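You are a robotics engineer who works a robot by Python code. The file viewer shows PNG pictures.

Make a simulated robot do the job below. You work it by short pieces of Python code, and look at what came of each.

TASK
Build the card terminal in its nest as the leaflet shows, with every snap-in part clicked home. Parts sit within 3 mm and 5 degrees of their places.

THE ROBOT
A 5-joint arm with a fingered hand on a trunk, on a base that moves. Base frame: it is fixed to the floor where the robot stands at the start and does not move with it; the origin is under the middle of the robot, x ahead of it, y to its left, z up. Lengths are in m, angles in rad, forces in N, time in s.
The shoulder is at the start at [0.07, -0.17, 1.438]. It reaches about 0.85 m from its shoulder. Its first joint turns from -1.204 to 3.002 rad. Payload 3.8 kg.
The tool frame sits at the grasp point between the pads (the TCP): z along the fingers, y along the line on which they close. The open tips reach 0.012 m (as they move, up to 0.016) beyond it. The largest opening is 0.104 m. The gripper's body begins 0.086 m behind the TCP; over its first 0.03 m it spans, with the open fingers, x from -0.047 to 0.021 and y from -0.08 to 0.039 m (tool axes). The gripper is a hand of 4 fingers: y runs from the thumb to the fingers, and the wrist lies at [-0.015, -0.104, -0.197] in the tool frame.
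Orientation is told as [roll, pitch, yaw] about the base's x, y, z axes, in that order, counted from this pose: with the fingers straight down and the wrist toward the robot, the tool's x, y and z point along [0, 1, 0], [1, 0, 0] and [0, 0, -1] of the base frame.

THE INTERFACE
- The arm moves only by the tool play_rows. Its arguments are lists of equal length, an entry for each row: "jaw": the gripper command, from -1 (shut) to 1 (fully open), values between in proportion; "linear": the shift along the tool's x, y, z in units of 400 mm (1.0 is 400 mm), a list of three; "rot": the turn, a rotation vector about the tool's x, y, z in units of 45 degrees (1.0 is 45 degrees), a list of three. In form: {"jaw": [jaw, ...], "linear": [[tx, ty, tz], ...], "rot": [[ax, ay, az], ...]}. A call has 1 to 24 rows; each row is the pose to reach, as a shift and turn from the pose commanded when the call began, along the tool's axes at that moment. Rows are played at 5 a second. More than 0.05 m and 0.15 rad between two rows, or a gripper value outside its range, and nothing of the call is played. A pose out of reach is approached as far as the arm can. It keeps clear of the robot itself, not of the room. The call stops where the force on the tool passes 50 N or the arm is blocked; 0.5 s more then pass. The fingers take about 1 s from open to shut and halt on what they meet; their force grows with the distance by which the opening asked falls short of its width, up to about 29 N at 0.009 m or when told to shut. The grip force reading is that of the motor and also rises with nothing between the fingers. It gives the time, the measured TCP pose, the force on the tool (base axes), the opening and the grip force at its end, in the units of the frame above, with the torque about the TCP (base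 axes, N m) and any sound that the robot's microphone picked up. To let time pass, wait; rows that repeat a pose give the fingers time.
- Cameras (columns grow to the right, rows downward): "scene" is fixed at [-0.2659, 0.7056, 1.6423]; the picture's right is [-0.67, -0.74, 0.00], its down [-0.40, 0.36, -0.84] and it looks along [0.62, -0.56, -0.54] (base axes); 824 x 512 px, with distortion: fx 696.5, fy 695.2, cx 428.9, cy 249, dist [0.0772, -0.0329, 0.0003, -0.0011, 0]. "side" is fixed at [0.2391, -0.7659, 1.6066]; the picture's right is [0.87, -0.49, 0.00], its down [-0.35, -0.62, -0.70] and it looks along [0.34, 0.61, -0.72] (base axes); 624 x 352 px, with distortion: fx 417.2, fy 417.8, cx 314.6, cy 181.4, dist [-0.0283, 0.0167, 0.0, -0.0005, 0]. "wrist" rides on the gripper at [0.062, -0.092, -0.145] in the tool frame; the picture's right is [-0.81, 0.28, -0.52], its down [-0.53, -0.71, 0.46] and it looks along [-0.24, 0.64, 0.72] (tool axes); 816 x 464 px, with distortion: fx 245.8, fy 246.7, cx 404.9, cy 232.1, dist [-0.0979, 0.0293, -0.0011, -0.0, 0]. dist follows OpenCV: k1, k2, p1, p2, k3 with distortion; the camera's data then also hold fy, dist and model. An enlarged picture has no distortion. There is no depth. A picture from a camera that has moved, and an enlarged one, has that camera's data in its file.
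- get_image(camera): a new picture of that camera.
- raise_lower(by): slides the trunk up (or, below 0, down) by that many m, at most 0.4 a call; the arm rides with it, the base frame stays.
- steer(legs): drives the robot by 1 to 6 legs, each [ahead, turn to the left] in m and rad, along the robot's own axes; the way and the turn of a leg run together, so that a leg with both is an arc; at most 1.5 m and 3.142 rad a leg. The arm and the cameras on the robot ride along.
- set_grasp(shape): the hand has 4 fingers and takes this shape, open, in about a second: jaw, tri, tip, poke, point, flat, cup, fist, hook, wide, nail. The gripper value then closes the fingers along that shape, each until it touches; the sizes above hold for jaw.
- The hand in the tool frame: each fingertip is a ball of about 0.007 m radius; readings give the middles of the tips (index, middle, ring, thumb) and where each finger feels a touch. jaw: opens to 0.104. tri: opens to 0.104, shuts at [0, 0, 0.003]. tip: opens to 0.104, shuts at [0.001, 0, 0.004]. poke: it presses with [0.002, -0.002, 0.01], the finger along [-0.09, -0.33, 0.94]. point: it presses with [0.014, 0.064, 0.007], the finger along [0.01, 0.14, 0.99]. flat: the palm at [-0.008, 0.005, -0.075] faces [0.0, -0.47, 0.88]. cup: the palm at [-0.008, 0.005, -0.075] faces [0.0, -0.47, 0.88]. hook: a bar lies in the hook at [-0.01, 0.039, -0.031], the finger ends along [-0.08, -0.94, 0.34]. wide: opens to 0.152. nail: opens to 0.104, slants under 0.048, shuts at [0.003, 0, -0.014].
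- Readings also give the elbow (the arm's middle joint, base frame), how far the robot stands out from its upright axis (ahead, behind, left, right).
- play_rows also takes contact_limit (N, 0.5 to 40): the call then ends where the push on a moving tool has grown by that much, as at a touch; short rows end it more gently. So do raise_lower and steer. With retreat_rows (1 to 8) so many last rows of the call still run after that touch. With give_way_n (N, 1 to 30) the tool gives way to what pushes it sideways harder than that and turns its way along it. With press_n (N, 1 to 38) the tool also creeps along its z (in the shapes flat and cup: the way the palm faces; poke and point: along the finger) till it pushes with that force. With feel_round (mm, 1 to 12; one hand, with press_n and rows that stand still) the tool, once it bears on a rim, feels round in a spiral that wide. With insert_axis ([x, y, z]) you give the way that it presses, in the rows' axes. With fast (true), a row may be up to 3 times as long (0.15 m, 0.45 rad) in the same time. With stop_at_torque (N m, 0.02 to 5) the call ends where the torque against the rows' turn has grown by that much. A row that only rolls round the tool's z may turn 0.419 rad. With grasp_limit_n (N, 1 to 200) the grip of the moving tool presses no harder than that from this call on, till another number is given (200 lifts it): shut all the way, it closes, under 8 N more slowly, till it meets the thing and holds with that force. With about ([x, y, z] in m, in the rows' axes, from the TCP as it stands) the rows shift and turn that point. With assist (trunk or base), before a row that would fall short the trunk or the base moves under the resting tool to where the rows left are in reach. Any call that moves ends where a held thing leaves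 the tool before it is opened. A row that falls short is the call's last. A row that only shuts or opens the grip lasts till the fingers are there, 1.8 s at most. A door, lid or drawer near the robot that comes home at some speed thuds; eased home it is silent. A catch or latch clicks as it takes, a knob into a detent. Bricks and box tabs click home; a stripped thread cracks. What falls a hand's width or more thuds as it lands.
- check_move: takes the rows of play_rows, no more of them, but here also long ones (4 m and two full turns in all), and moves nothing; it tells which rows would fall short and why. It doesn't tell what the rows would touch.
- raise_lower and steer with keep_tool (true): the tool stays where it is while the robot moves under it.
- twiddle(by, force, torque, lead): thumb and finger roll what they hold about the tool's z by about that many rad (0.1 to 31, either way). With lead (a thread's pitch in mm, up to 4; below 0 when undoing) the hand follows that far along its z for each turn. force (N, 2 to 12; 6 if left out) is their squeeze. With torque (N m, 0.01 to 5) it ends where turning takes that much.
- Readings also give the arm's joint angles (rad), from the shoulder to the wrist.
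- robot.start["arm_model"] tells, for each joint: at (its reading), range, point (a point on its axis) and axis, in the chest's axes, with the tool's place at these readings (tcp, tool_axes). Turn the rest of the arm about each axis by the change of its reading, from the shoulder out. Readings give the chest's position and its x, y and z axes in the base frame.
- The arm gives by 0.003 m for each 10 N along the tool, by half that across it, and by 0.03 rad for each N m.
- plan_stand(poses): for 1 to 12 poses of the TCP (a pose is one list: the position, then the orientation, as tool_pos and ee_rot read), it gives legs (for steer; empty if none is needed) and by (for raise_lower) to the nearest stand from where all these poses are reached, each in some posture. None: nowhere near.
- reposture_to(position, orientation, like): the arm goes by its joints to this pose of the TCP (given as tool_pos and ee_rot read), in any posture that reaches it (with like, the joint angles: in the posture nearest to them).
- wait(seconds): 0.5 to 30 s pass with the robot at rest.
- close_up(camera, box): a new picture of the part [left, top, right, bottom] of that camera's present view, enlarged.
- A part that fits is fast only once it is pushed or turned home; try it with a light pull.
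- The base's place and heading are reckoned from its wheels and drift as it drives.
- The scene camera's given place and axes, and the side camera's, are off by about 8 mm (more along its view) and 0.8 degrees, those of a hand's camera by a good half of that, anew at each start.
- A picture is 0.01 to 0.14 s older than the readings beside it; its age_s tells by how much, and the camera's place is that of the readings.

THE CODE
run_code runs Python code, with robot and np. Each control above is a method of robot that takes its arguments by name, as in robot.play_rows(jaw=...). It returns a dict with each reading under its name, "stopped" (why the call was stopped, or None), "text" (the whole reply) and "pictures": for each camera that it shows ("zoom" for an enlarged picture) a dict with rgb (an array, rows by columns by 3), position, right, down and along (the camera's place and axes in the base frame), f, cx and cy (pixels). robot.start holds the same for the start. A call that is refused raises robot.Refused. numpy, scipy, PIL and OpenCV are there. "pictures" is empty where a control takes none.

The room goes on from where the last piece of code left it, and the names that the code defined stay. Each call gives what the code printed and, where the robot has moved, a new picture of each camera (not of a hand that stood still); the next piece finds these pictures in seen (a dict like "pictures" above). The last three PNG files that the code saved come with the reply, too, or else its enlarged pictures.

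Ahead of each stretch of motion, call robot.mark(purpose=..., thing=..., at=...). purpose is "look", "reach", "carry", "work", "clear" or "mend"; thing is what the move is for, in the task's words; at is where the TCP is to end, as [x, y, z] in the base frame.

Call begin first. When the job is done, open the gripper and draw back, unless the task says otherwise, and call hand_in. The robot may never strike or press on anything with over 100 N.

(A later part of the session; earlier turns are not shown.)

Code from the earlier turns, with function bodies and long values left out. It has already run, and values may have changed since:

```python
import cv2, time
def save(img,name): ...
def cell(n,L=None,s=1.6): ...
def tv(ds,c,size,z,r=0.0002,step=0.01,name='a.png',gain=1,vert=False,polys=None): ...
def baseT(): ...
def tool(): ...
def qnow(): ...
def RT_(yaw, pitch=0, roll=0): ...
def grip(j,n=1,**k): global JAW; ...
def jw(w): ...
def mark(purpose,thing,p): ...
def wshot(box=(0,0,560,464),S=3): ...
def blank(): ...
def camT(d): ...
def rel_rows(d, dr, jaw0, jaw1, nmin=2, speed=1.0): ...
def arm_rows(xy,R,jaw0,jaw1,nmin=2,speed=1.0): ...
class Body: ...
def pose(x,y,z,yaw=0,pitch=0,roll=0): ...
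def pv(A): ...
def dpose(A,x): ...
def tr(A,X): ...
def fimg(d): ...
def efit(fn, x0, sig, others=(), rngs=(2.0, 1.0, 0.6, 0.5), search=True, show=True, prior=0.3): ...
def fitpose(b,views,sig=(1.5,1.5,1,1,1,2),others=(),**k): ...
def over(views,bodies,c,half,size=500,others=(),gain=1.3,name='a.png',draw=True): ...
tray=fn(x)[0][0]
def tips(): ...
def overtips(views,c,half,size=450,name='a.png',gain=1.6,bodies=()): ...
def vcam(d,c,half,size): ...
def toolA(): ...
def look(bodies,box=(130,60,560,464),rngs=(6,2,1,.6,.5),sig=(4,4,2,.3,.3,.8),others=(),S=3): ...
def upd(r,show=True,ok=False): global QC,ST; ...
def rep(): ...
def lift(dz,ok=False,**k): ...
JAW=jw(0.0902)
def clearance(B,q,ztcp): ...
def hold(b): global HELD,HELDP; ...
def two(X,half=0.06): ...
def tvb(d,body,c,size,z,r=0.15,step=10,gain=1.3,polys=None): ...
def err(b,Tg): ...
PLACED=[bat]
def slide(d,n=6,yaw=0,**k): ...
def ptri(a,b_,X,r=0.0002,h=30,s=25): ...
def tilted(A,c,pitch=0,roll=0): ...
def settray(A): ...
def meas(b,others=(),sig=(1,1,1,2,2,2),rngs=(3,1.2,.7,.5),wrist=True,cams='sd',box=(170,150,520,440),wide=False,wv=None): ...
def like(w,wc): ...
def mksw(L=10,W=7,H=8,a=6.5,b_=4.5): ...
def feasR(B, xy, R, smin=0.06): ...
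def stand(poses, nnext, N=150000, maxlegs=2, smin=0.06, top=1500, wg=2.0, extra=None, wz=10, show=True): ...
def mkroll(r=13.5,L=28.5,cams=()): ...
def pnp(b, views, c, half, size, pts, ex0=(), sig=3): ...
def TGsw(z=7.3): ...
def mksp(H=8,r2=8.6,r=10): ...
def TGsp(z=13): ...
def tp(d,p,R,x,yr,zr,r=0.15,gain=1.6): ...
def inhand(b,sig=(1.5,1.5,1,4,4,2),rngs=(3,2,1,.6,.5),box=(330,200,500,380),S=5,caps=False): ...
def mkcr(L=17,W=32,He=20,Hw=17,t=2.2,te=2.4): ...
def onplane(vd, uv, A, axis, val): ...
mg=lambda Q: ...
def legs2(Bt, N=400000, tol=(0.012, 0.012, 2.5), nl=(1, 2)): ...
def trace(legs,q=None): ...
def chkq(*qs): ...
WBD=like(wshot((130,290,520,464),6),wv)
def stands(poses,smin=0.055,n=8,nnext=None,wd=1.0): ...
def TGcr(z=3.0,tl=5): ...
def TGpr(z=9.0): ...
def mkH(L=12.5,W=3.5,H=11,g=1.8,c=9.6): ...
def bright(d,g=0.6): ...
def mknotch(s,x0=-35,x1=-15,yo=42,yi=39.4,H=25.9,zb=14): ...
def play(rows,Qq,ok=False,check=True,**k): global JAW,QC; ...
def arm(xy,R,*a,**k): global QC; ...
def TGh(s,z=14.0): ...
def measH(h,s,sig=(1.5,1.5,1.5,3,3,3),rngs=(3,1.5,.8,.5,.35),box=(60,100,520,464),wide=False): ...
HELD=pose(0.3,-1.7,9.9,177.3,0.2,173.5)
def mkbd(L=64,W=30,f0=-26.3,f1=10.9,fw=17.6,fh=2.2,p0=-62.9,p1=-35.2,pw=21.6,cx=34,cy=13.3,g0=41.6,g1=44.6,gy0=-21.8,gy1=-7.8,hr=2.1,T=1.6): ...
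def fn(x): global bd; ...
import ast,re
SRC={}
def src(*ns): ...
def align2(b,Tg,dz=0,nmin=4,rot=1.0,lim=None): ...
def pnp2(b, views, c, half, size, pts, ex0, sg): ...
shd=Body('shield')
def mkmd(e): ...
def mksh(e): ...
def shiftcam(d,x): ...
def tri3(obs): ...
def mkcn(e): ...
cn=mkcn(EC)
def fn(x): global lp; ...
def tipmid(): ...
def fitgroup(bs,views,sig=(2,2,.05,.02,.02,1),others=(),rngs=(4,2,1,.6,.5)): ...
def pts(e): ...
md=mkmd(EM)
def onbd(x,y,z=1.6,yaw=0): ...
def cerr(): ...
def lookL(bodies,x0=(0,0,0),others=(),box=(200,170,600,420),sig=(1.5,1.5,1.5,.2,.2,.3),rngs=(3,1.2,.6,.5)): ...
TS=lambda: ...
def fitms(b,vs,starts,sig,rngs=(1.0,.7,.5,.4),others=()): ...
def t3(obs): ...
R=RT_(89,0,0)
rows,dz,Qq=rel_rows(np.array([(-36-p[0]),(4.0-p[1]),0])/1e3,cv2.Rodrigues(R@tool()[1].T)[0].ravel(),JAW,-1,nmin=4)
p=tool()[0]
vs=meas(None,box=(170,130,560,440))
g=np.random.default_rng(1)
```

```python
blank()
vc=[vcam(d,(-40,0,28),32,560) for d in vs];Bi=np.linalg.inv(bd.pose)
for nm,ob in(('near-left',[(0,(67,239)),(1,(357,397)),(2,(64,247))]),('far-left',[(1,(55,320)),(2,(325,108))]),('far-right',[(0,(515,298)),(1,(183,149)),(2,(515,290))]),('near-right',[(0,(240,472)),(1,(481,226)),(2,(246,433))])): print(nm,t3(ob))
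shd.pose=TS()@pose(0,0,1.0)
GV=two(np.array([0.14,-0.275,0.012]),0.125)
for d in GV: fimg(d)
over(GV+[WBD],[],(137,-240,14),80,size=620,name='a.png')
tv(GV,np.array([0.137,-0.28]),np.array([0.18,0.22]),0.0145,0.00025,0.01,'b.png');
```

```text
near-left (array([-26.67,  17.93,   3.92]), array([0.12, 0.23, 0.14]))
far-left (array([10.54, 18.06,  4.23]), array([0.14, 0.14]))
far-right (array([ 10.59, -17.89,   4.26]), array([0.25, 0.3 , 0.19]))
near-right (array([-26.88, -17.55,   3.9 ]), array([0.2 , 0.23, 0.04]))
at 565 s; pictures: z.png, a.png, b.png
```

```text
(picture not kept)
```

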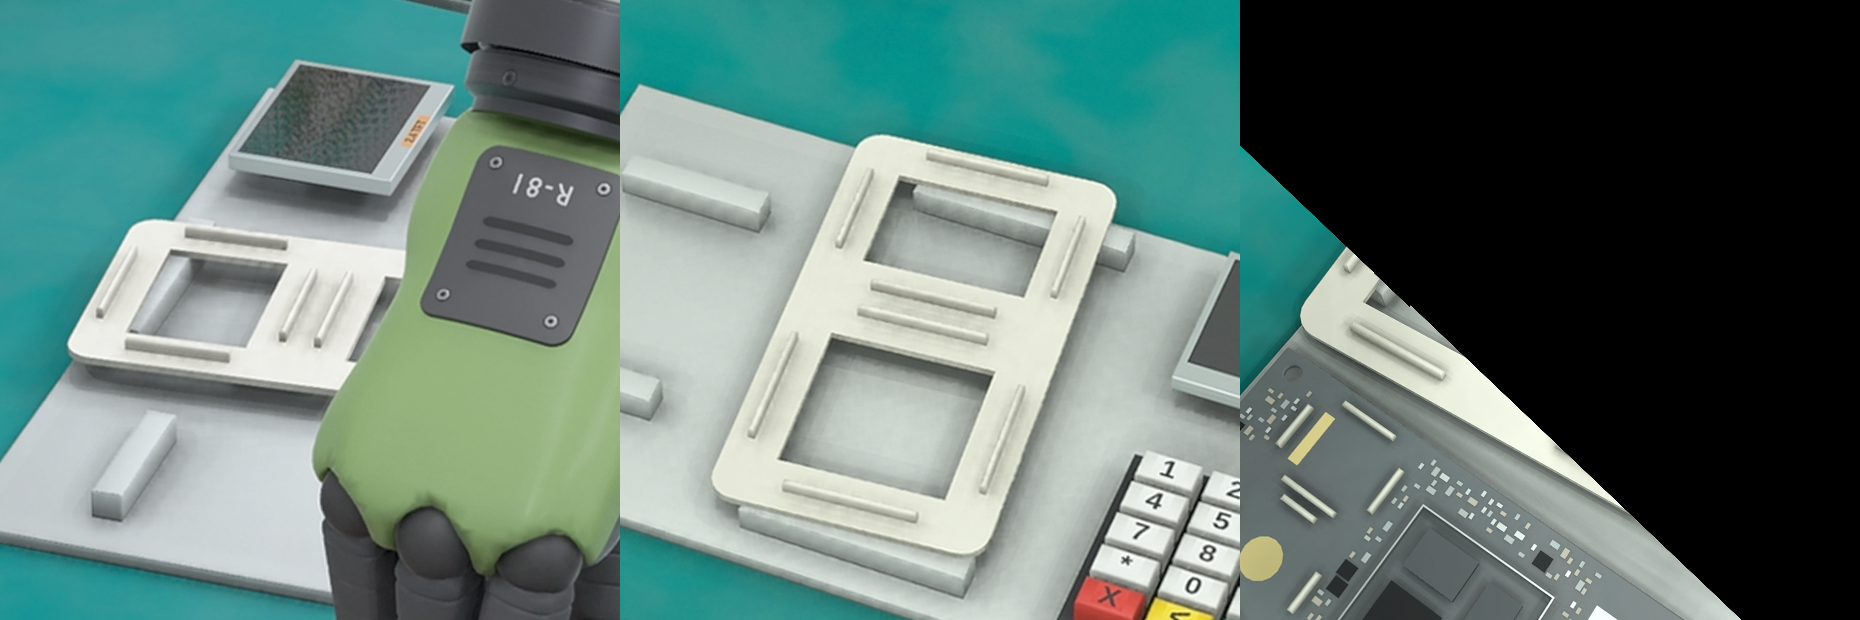

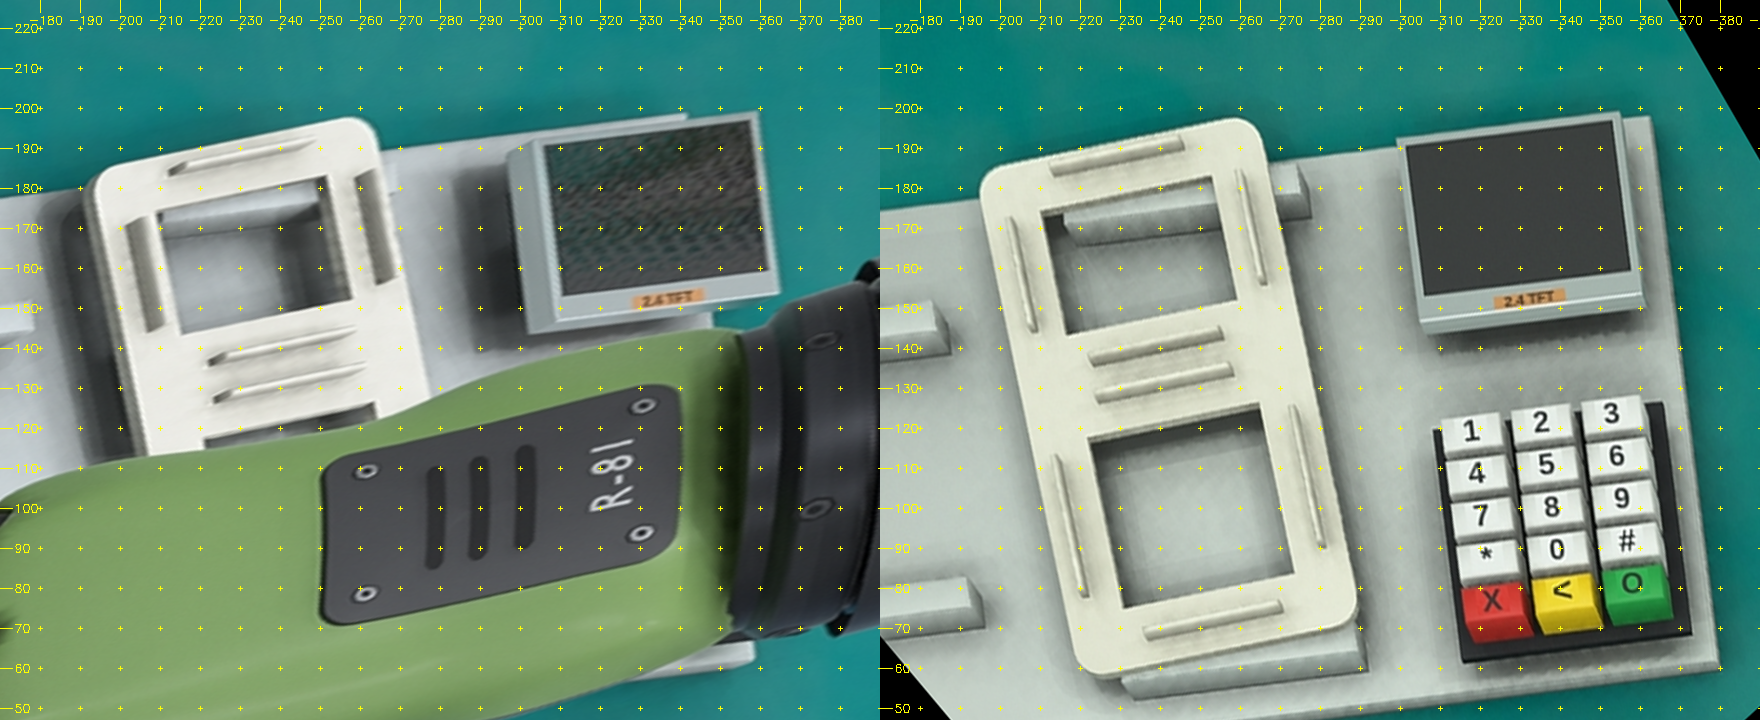

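```python
blank()
def mkmf(e):
    a,b,t,w0,w1,w2,w3,wb,r0,r1,r2,r3,ry,rh,rt=e
    m=Body('mid');m.rect(-a,a,-b,b,t,8);m.rect(-a,a,-b,b,0,8)
    for x0,x1 in((w0,w1),(w2,w3)): m.rect(x0,x1,-wb,wb,t,0.7);m.rect(x0,x1,-wb,wb,0,2)
    for x0,x1 in((-a,w0),(w1,w2),(w3,a)): m.occ(x0,x1,-b+2,b-2,0,t)
    m.occ(-a+3,a-3,wb,b,0,t);m.occ(-a+3,a-3,-b,-wb,0,t)
    for x in(r0,r1,r2,r3): m.box(x-rt,x+rt,-17,17,t,t+rh,c=1.2,vert=False,top=False);m.seg((x,-16,t+rh),(x,16,t+rh)) if 0 else None
    for x0,x1 in((r0+12,r1-12),(r2+9,r3-9)):
        for s in(1,-1): m.box(x0,x1,s*ry-rt,s*ry+rt,t,t+rh,c=1.2,vert=False,top=False)
    return m
def mk0(e):
    a,b,t,w0,w1,w2,w3,wb=e
    m=Body('mid');m.rect(-a,a,-b,b,t,8);m.rect(-a,a,-b,b,0,8)
    for x0,x1 in((w0,w1),(w2,w3)): m.rect(x0,x1,-wb,wb,t,0.7);m.rect(x0,x1,-wb,wb,0,2)
    for x0,x1 in((-a,w0),(w1,w2),(w3,a)): m.occ(x0,x1,-b+2,b-2,0,t)
    m.occ(-a+3,a-3,wb,b,0,t);m.occ(-a+3,a-3,-b,-wb,0,t);return m
A_=pose(128.5,-241.7,12.2,12.2)
def fn(x):
    global mf
    mf=mk0(x[4:]);mf.pose=dpose(A_,np.r_[x[:3],0,0,x[3]]);return [mf],GV+[WBD]
x=efit(fn,np.r_[0,0,0,0,64.5,36,2.2,-51,-6.5,20.5,51.5,22],[1,1,.4,.5,.7,.5,.3,.8,.8,.8,.8,.5],rngs=(2,1.5,1,.7,.5));print(x.round(2),pv(mf.pose));EF=x[4:]
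a1=tvb(GV[1],mf,(0,0),(140,84),EF[2],r=0.17);a2=tvb(GV[0],mf,(0,0),(140,84),EF[2],r=0.17);save(np.hstack([a1,a2]),'b.png')
over(GV+[WBD],[mf],(133,-240,14),70,size=620,name='a.png')
```

```text
fit [((239, 236), 'inl 233', '0.04'), ((540, 539), 'inl 435', '0.04'), ((98, 98), 'inl 90', '0.03')] sd [0.06 0.03 0.07 0.05 0.05 0.04 0.07 0.11 0.09 0.08 0.08 0.04]
[  0.23  -0.03  -0.45  -0.44  65.03  35.9    2.03 -49.98  -6.08  20.01  51.8   21.83] [ 128.73 -241.73   11.75   11.76    0.      0.  ]
at 565 s; pictures: z.png, b.png, a.png
```

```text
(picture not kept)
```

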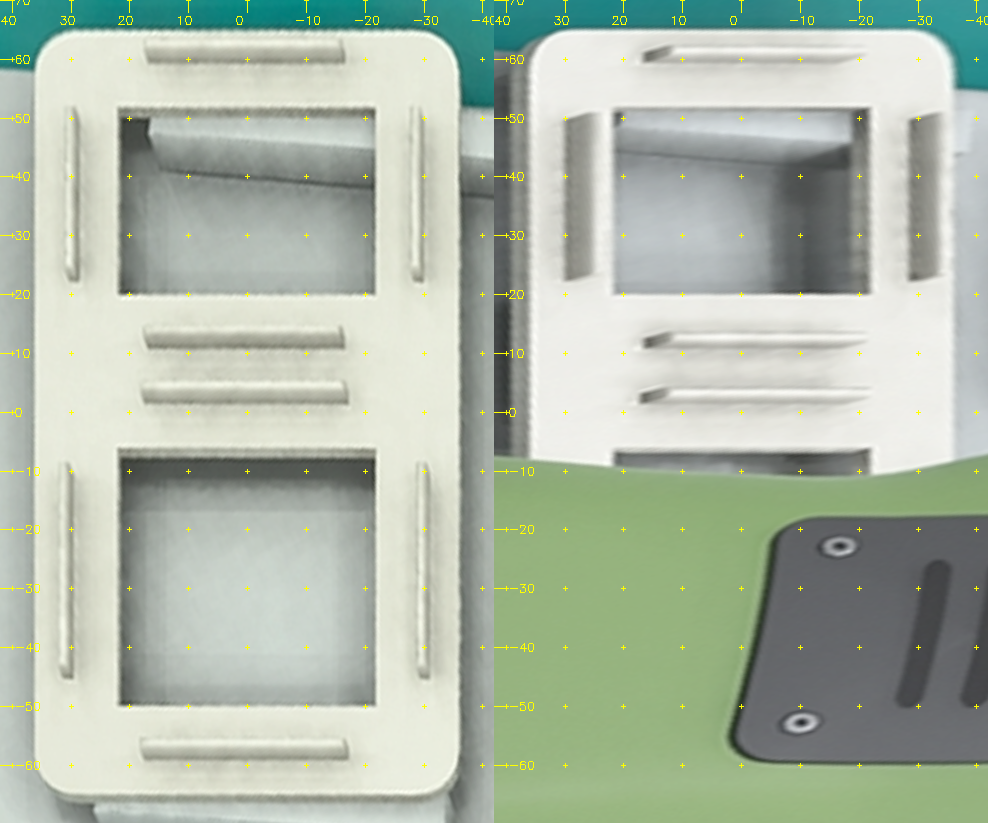

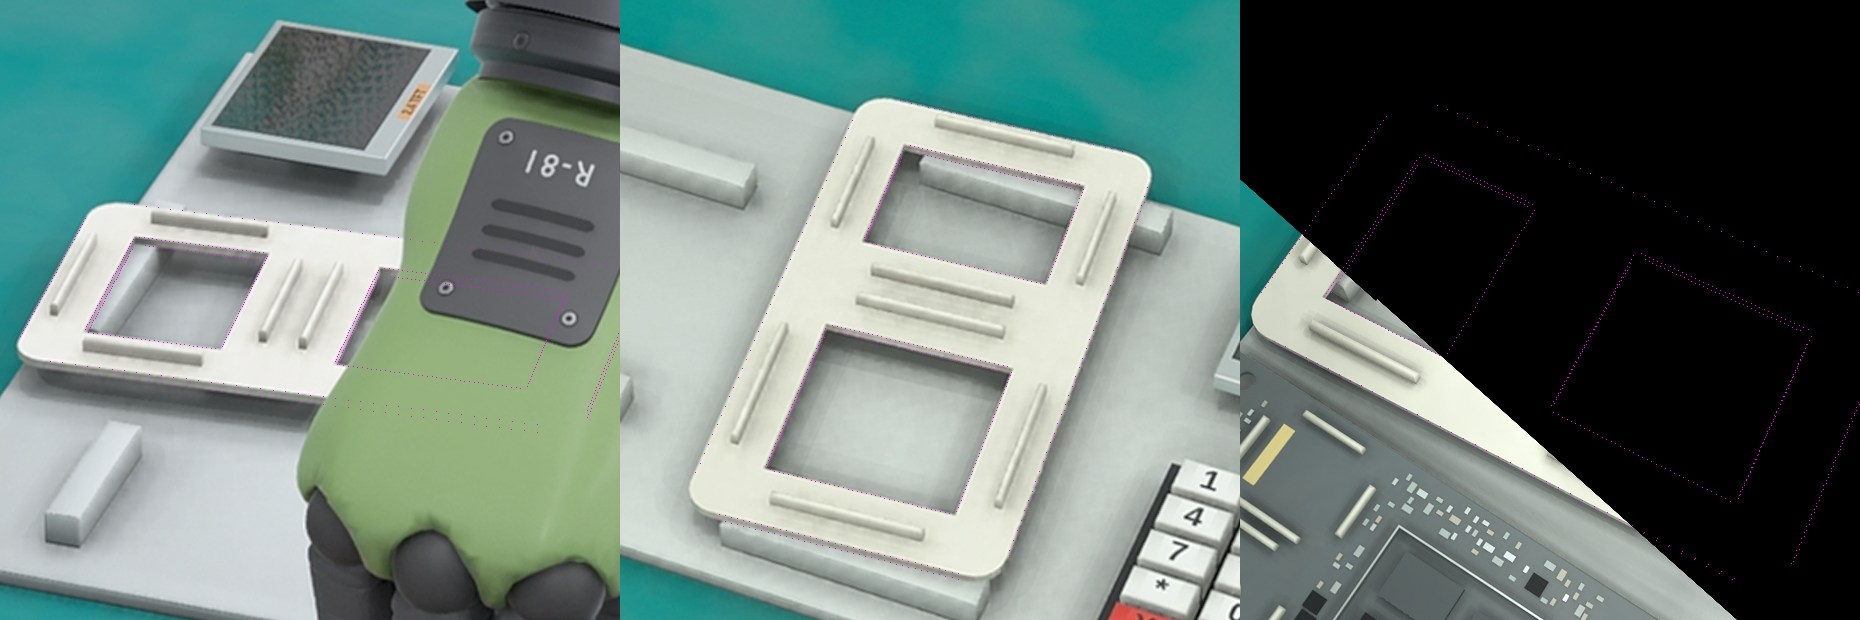

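```python
blank()
EF=np.r_[65,36,2,-50,-6,20,52,22];MFP=mf.pose.copy()
def mkmf(r):
    r0,r1,r2,r3,ky,dy,rh,rt=r;m=mk0(EF);t=2
    def rib(x0,x1,y0,y1):
        m.rect(x0,x1,y0,y1,t,1.0);m.occ(x0,x1,y0,y1,t,t+rh-0.3)
        if x1-x0>y1-y0: m.seg((x0+1,y0+.15,t+rh-.3),(x1-1,y0+.15,t+rh-.3));m.seg((x0+1,y1-.15,t+rh-.3),(x1-1,y1-.15,t+rh-.3))
        else: m.seg((x0+.15,y0+1,t+rh-.3),(x0+.15,y1-1,t+rh-.3));m.seg((x1-.15,y0+1,t+rh-.3),(x1-.15,y1-1,t+rh-.3))
    for x in(r0,r1,r2,r3): rib(x-rt,x+rt,-17,17)
    for s in(1,-1): rib(-45.5,-10.5,s*ky-rt,s*ky+rt);rib(22,50,s*dy-rt,s*dy+rt)
    m.S=[s for s in m.S if np.linalg.norm(s[1]-s[0])>3]
    return m
def fn(x):
    global mf
    mf=mkmf(x);mf.pose=MFP;return [mf],GV+[WBD]
ER=efit(fn,np.r_[-58.1,2.1,11.6,60,30.1,29.1,3.5,0.75],[.4]*7+[.15],rngs=(.9,.7,.5,.4),search=False);print(ER.round(2))
over(GV+[WBD],[mf],(140,-238,14),45,size=620,name='a.png')
Pm=((0.1355,-0.2403),RT_(11.8));Pm2=((-0.023,0),RT_(0));Pk=((0.095,-0.34),RT_(7));Pk2=((-0.058,0),RT_(0));Pd=((0.173,-0.33),RT_(7));Pd2=((0.006,0),RT_(0))
print(baseT())
for nm,ps in(('all',[Pm,Pm2,Pk,Pk2,Pd,Pd2]),('mid',[Pm,Pm2]),('picks',[Pm,Pk,Pd]),('places',[Pm2,Pk2,Pd2])):
    print('---',nm);stands(ps,n=5,smin=0.045)
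```

```text
fit [((531, 515), 'inl 466', '0.04'), ((1025, 996), 'inl 866', '0.08'), ((155, 137), 'inl 108', '0.19')] sd [0.08 0.06 0.06 0.06 0.05 0.05 0.06 0.03]
[-58.47   2.04  11.45  59.95  30.37  29.29   3.29   0.82]
[-0.5415  0.243   0.2703]
--- all
none
--- mid
122 stands
[-0.54  0.24 16.  ] cost -3.3 s 0.055 [-0.22 -0.39]
[-0.52  0.24 12.  ] cost -2.1 s 0.063 [-0.22 -0.37]
[-0.52  0.24 16.  ] cost -2.1 s 0.062 [-0.26 -0.39]
[-0.5   0.26 12.  ] cost -2.0 s 0.064 [-0.24 -0.38]
[-0.48  0.26  8.  ] cost -2.0 s 0.065 [-0.24 -0.36]
--- picks
1712 stands
[-0.4   0.28 20.  ] cost -0.5 s 0.048 [-0.41 -0.38 -0.27]
[-0.4   0.28 16.  ] cost -0.4 s 0.047 [-0.39 -0.36 -0.25]
[-0.38  0.24 12.  ] cost -0.1 s 0.084 [-0.4  -0.4  -0.32]
[-0.38  0.24  8.  ] cost 0.1 s 0.081 [-0.37 -0.38 -0.29]
[-0.38  0.24  4.  ] cost 0.2 s 0.075 [-0.34 -0.35 -0.26]
--- places
2379 stands
[-0.5   0.26  8.  ] cost -1.9 s 0.062 [-0.36 -0.36 -0.36]
[-0.52  0.24 12.  ] cost -1.8 s 0.059 [-0.37 -0.37 -0.37]
[-0.52  0.24 16.  ] cost -1.6 s 0.053 [-0.39 -0.39 -0.39]
[-0.5   0.26 12.  ] cost -1.5 s 0.056 [-0.38 -0.38 -0.38]
[-0.5   0.26 16.  ] cost -1.2 s 0.049 [-0.4  -0.41 -0.39]
at 565 s; pictures: z.png, a.png
```

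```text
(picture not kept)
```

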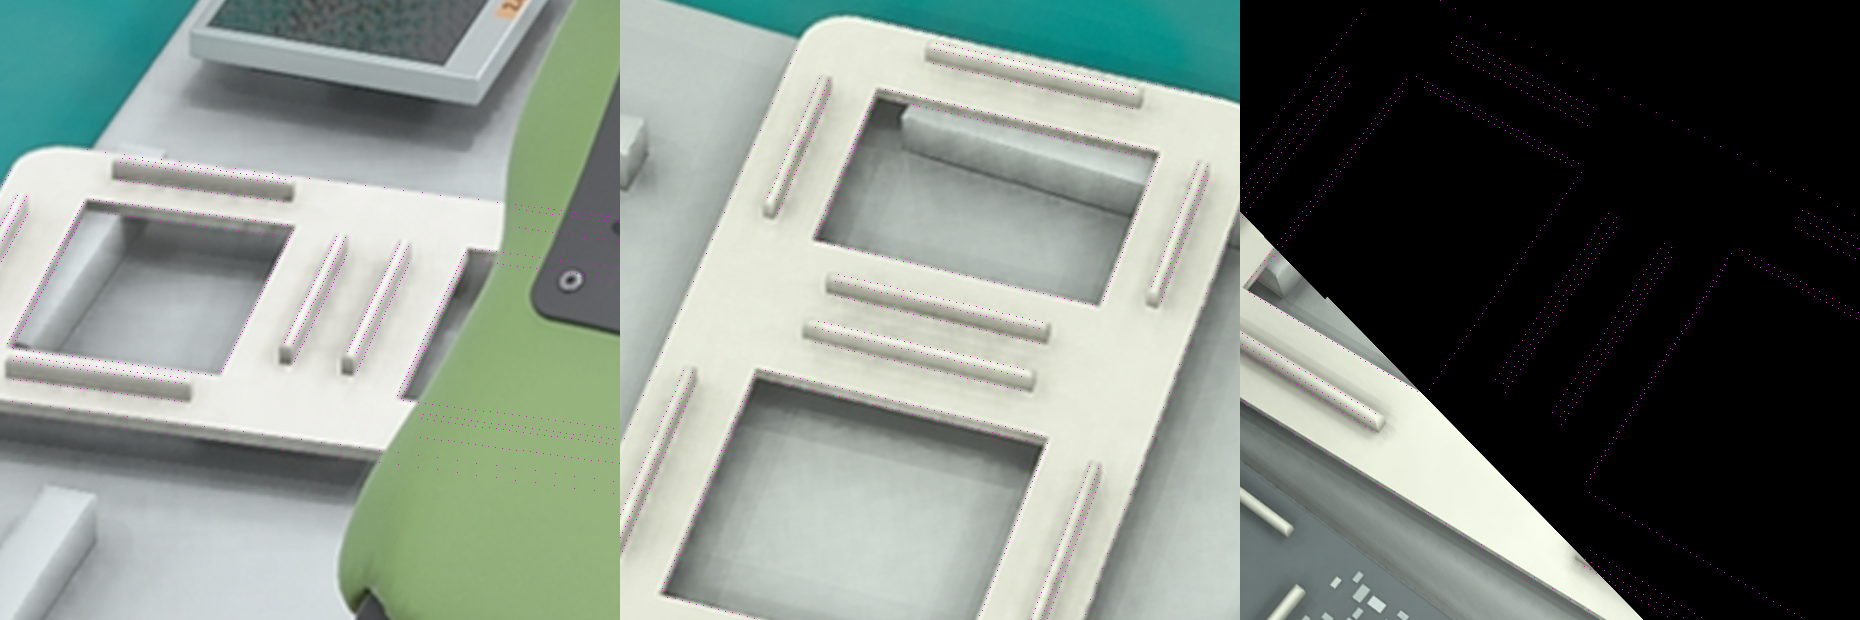

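```python
blank()
R=RT_(pv(mf.pose)[3]);tg=tr(mf.pose,np.array([[6.75,0,2.0]]))[0];pT=tg-R@np.array([0.3,0,-6.0]);print(pT)
print(feasR(baseT()[None],pT[:2]/1e3,R,0.03),feasR(baseT()[None],Pm2[0],Pm2[1],0.03))
rows,zs,Qq=arm_rows(pT[:2]/1e3,R,JAW,jw(0.013));print(zs.round(3),Qq[-1].round(2),min(clearance(baseT(),q,0.06) for q in Qq))
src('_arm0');print(SRC['arm'][0]);
for i in range(1,24):
    s=open(f'lib{i}.py').read()
    for n in ast.parse(s).body:
        if isinstance(n,ast.FunctionDef) and n.name=='arm' and i!=22: print(i,ast.get_source_segment(s,n))
```

```text
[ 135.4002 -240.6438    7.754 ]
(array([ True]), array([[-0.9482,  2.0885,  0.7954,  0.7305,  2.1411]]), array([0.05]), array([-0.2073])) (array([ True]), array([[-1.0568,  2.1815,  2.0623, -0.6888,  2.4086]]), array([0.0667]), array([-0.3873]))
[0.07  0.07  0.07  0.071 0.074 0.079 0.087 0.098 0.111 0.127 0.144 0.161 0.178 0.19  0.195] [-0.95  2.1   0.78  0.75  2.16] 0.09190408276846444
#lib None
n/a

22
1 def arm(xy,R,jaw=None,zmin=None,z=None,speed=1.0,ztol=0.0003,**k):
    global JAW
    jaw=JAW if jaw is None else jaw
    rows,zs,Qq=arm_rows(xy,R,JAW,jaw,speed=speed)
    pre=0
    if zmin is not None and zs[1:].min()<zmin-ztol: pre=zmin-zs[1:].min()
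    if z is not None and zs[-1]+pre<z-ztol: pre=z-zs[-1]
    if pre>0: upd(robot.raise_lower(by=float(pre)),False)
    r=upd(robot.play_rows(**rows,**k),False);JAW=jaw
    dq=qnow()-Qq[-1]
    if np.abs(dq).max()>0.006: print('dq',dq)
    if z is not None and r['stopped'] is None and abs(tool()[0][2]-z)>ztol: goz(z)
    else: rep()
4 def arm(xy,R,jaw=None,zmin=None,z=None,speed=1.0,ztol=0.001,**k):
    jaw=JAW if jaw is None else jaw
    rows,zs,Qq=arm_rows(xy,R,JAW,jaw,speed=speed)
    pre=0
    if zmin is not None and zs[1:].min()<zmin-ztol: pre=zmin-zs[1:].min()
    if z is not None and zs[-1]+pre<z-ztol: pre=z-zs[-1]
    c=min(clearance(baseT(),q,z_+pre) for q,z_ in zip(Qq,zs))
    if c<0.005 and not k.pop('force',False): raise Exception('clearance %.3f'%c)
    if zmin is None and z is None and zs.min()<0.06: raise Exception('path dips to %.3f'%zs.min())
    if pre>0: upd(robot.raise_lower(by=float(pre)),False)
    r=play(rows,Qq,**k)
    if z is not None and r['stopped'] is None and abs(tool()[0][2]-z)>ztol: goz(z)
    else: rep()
at 565 s; pictures: z.png
```

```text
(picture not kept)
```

```python
blank()
mark('reach','mid-frame',pT/1e3)
arm(pT[:2]/1e3,R,jw(0.014),zmin=0.06,z=0.028)
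w=look([mf],box=(250,130,560,420),S=5,sig=(4,4,2,.3,.3,.6),rngs=(8,3,1.5,.6,.5))
print(tr(np.linalg.inv(mf.pose),tips()).round(1),tr(np.linalg.inv(mf.pose),tool()[0][None]*1e3).round(1))
GV2=two(np.array([0.135,-0.24,0.02]),0.08)
overtips([w]+GV2,(133,-240,24),60,size=620,bodies=[mf])
```

```text
t=571.1 tcp [ 135.8 -241.2   30.8] rpy [ 0.   -0.11 11.7 ] F [-0.5, 0.1, -0.2] w 0.0138 gf 0.0  
fit [((813, 714), 'inl 609', '0.07')] sd [0.04 0.06 0.11 0.16 0.14 0.06]
cam moved [-0.09  0.44  0.63 -0.06 -0.14  0.03]
tcp moved by [-0.09  0.44  0.63] turn [-0.06 -0.14  0.03]
[[ 21.4   2.4  34. ]
 [  3.6  -9.4  66.6]
 [ -0.9 -26.   74.1]
 [ -8.2   3.   34.6]] [[ 7.1 -0.5 19.7]]
at 571 s; pictures: scene, wrist, side, z.png, a.png
```

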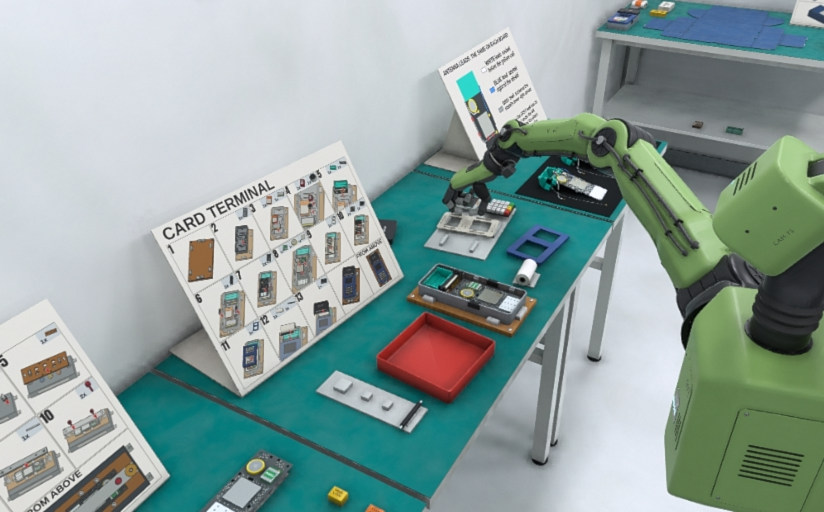

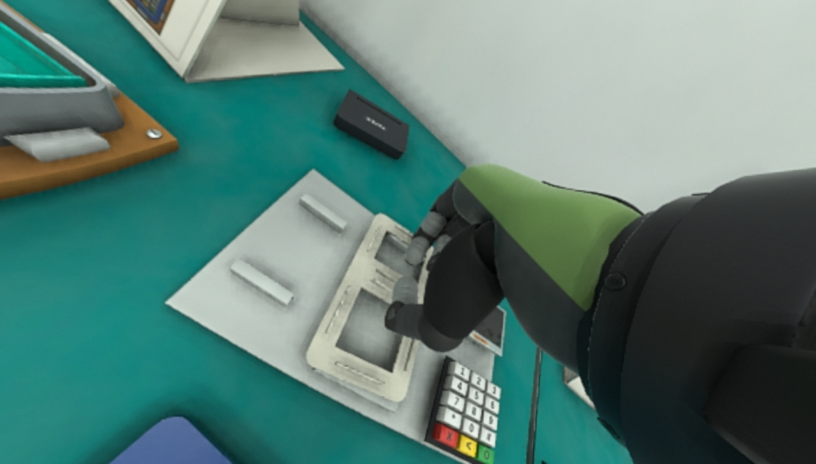

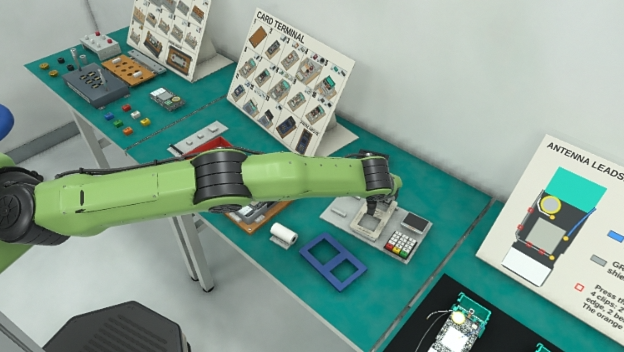

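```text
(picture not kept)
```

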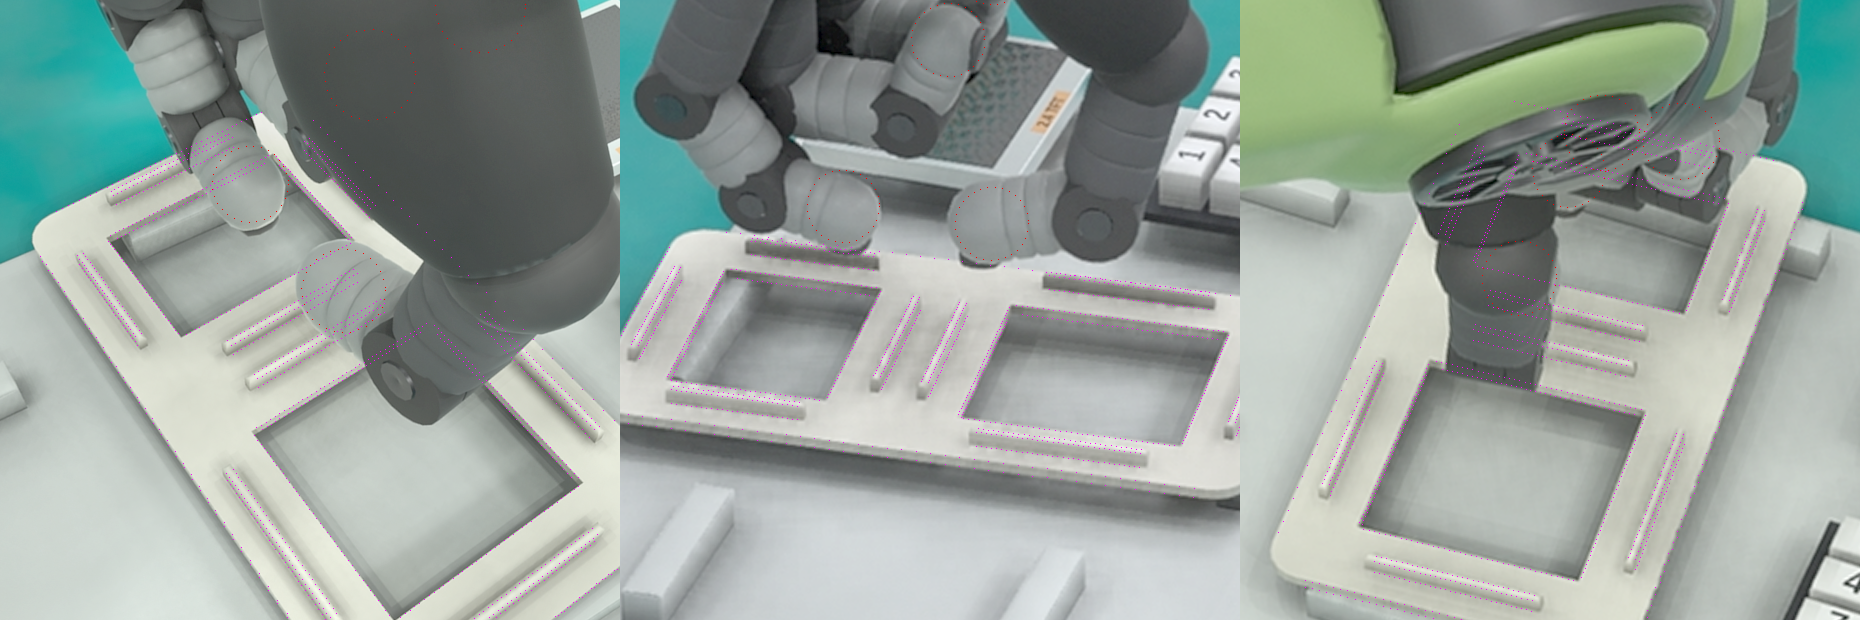

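```python
blank()
r=lift(-0.0255,ok=True,contact_limit=2)
print(ST.get('touch'),tr(np.linalg.inv(mf.pose),tool()[0][None]*1e3).round(1))
w=look([mf],box=(250,130,560,420),S=5,sig=(1.5,1.5,1.5,.3,.3,.3),rngs=(3,1.5,.6,.5))
print(tr(np.linalg.inv(mf.pose),tips()[[0,3]]).round(1),tr(np.linalg.inv(mf.pose),tool()[0][None]*1e3).round(1))
GV2=two(np.array([0.135,-0.24,0.02]),0.08)
overtips([w]+GV2,(133,-240,18),40,size=620,bodies=[mf])
```

```text
t=573.4 tcp [ 135.2 -239.9    6.6] rpy [ 0.11 -0.11 11.73] F [-0.4, 0.7, 1.1] w 0.0137 gf 0.1 the force on the tool changed by as much as was asked; the commanded pose is now the measured one 
[[0.0068, 0.0124, -0.0078], None, None, None] [[ 6.7  0.5 -5.1]]
fit [((664, 594), 'inl 468', '0.07')] sd [0.08 0.07 0.11 0.2  0.16 0.06]
cam moved [ 1.55  0.43  0.51 -0.02 -0.17  0.05]
tcp moved by [1.55 0.43 0.51] turn [-0.02 -0.17  0.05]
[[22.7  3.5  9.7]
 [-6.9  4.1 10.3]] [[ 8.3  0.6 -4.6]]
at 573 s; pictures: scene, wrist, side, z.png, a.png
```

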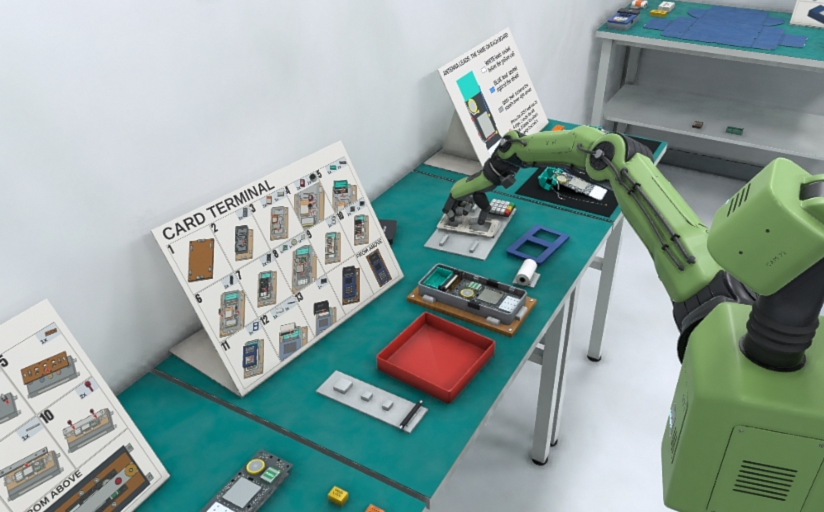

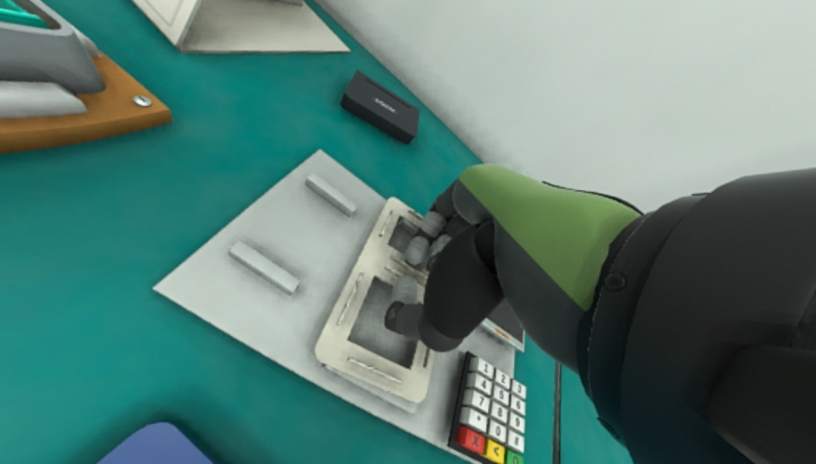

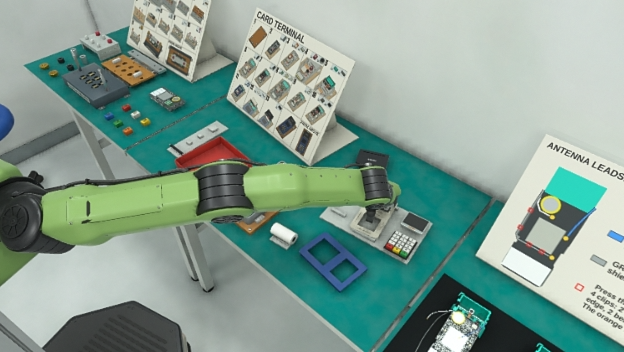

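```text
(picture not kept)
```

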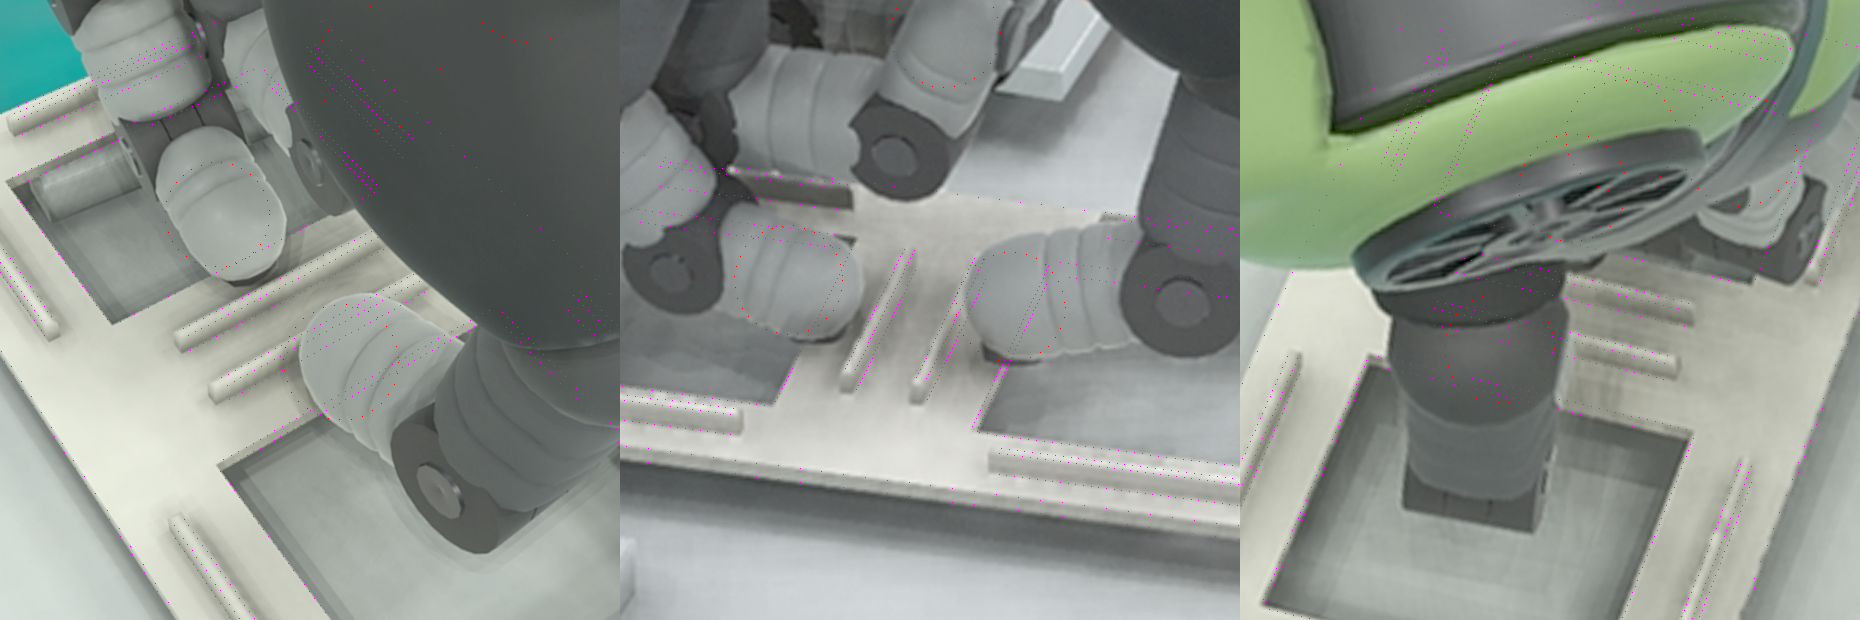

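```python
blank()
r=grip(-1,2,grasp_limit_n=7)
print(ST.get('touch'));QC=qnow()
GV2=two(np.array([0.135,-0.24,0.02]),0.09)
fitpose(mf,GV2,sig=(2,1,.3,.5,.5,1.5),rngs=(3,1.5,.6,.5));hold(mf);print(pv(HELD))
mark('carry','mid-frame',np.array([-0.023,0,0.029]))
if 0.002<ST['gripper_width']<0.011:
    lift(0.012)
    GV2=two(np.array([0.135,-0.24,0.03]),0.09);mf.pose=toolA()@HELD
    fitpose(mf,GV2,sig=(1,1,1,3,2,1),rngs=(3,1.5,.6,.5));hold(mf);print(pv(HELD),ST.get('touch'))
w=camT(wshot((250,130,560,420),4))
overtips([w]+GV2,(133,-240,28),70,size=620,bodies=[mf])
```

```text
t=574.5 tcp [ 136.9 -239.3    7.2] rpy [ 0.11 -0.11 11.78] F [0.6, -0.1, 2.2] w 0.0066 gf 7.1  {'mean force': [0.54, -0.06, 1.49]}
[[0.0011, 0.0058, -0.0081], None, None, [-0.0005, -0.0066, -0.0083]]
fit [((800, 663), 'inl 545', '0.08'), ((651, 606), 'inl 484', '0.10')] sd [0.04 0.04 0.04 0.08 0.05 0.07]
mid [ 126.41 -241.5    11.84   11.7     0.02    0.02]
[ -0.05 -10.67  -4.7   90.08  -0.13 179.91]
t=575.4 tcp [ 136.  -240.3   18.7] rpy [ 0.17  0.11 11.84] F [-0.8, 0.1, -0.3] w 0.0056 gf 7.3  
fit [((819, 715), 'inl 547', '0.09'), ((643, 585), 'inl 462', '0.08')] sd [0.03 0.04 0.04 0.08 0.05 0.06]
mid [ 126.51 -242.56   21.89   14.31   -2.47   -2.55]
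[ -0.21  -9.78  -3.22  87.51   2.57 177.28] [[0.0002, 0.0036, -0.0065], None, None, [-0.0026, -0.0071, -0.0064]]
at 575 s; pictures: scene, wrist, side, z.png, a.png
```

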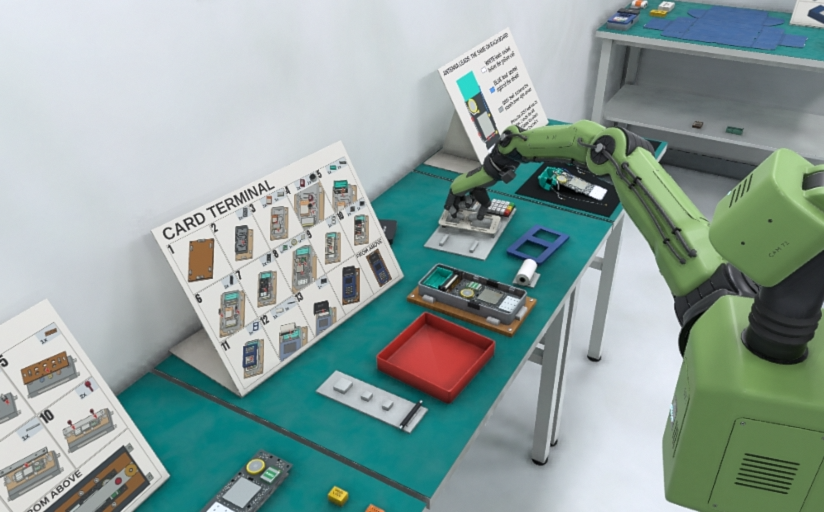

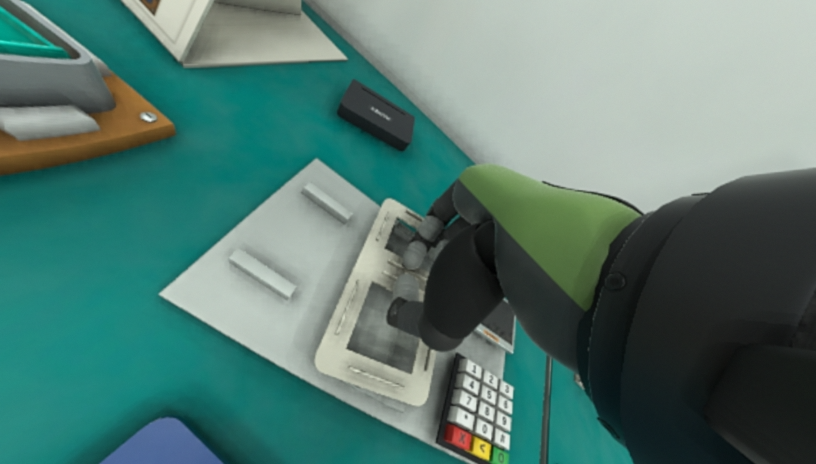

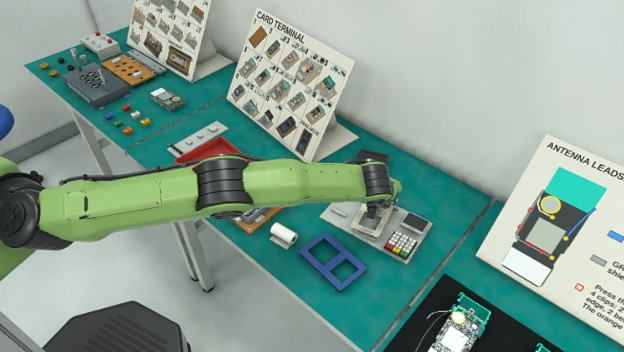

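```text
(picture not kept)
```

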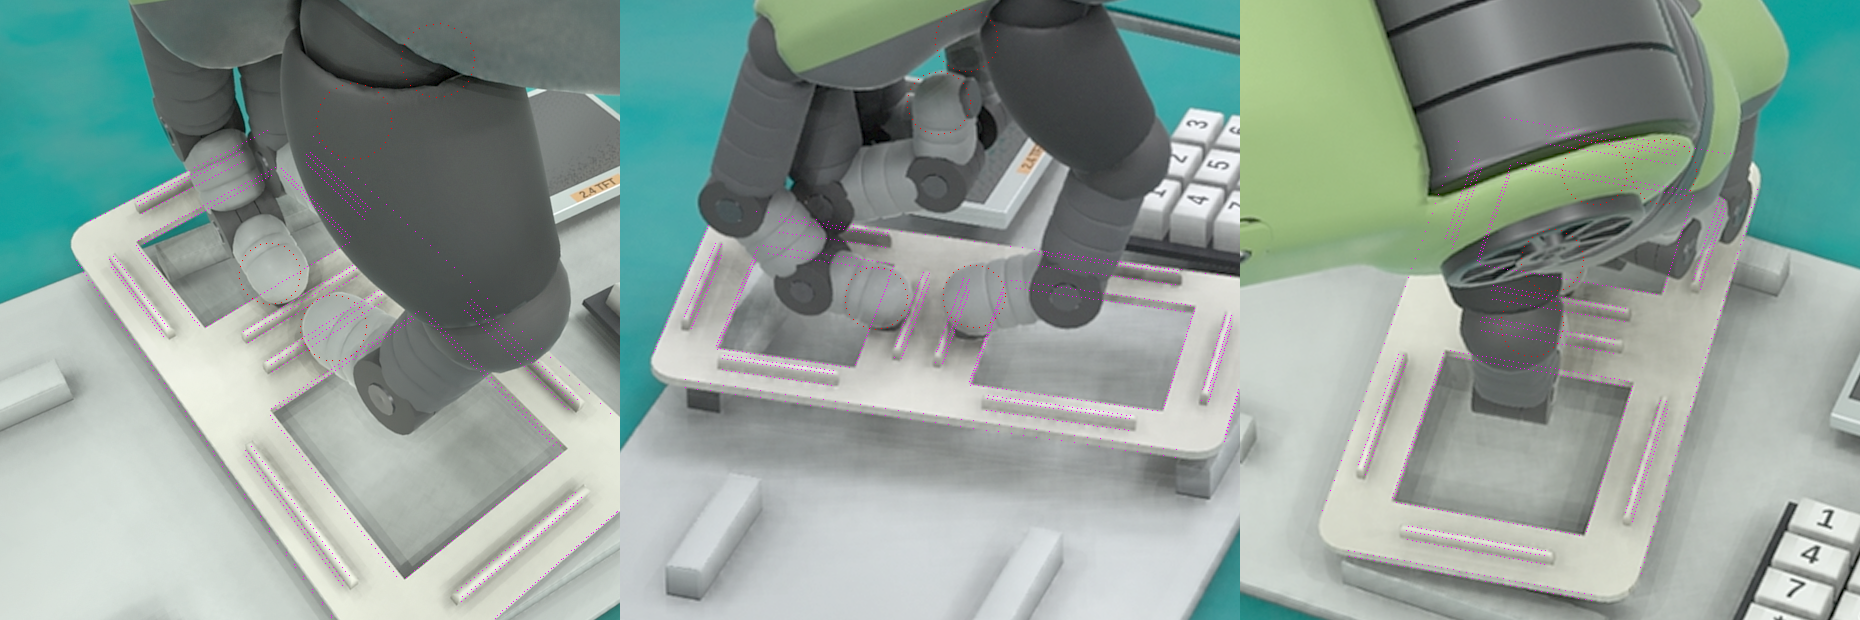

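```python
blank()
wa=inhand(mf,sig=(1,1,1,2,2,1),box=(290,180,480,420),S=5,caps=True);H0=HELD.copy()
lift(0.028)
wa=inhand(mf,sig=(1,1,1,2,2,1),box=(290,180,480,420),S=5,caps=True);print(pv(np.linalg.inv(H0)@HELD),ST.get('touch'))
GV2=two(np.array([0.135,-0.24,0.05]),0.09)
fitpose(mf,GV2,sig=(1,1,1,3,2,1),rngs=(3,1.5,.6,.5));hold(mf);print(pv(HELD))
src_=None
overtips([wa]+GV2,(133,-240,52),70,size=620,bodies=[mf])
```

```text
fit [((672, 603), 'inl 456', '0.09')] sd [0.05 0.06 0.11 0.23 0.19 0.06]
mid [ 126.49 -243.3    22.04   14.34   -2.38   -2.44]
held [ -0.92  -9.96  -3.37  87.48   2.49 177.38]
t=576.4 tcp [ 135.7 -239.7   45.1] rpy [ 0.17  0.11 11.84] F [0.2, 0.3, -0.7] w 0.0057 gf 7.3  
fit [((648, 597), 'inl 466', '0.08')] sd [0.06 0.06 0.12 0.23 0.2  0.06]
mid [ 127.34 -243.76   48.93   14.6    -2.33   -2.36]
held [ -2.24  -9.05  -3.86  87.22   2.44 177.46]
[ 0.86 -1.38  0.4   0.26  0.04  0.09] [[-0.0007, 0.0037, -0.0084], None, None, [-0.0026, -0.007, -0.0071]]
fit [((800, 673), 'inl 544', '0.10'), ((640, 576), 'inl 465', '0.08')] sd [0.04 0.04 0.04 0.08 0.05 0.06]
mid [ 126.87 -242.45   49.41   14.52   -2.57   -2.38]
[ -0.85  -9.25  -4.34  87.31   2.67 177.44]
at 576 s; pictures: scene, wrist, side, z.png, a.png
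```

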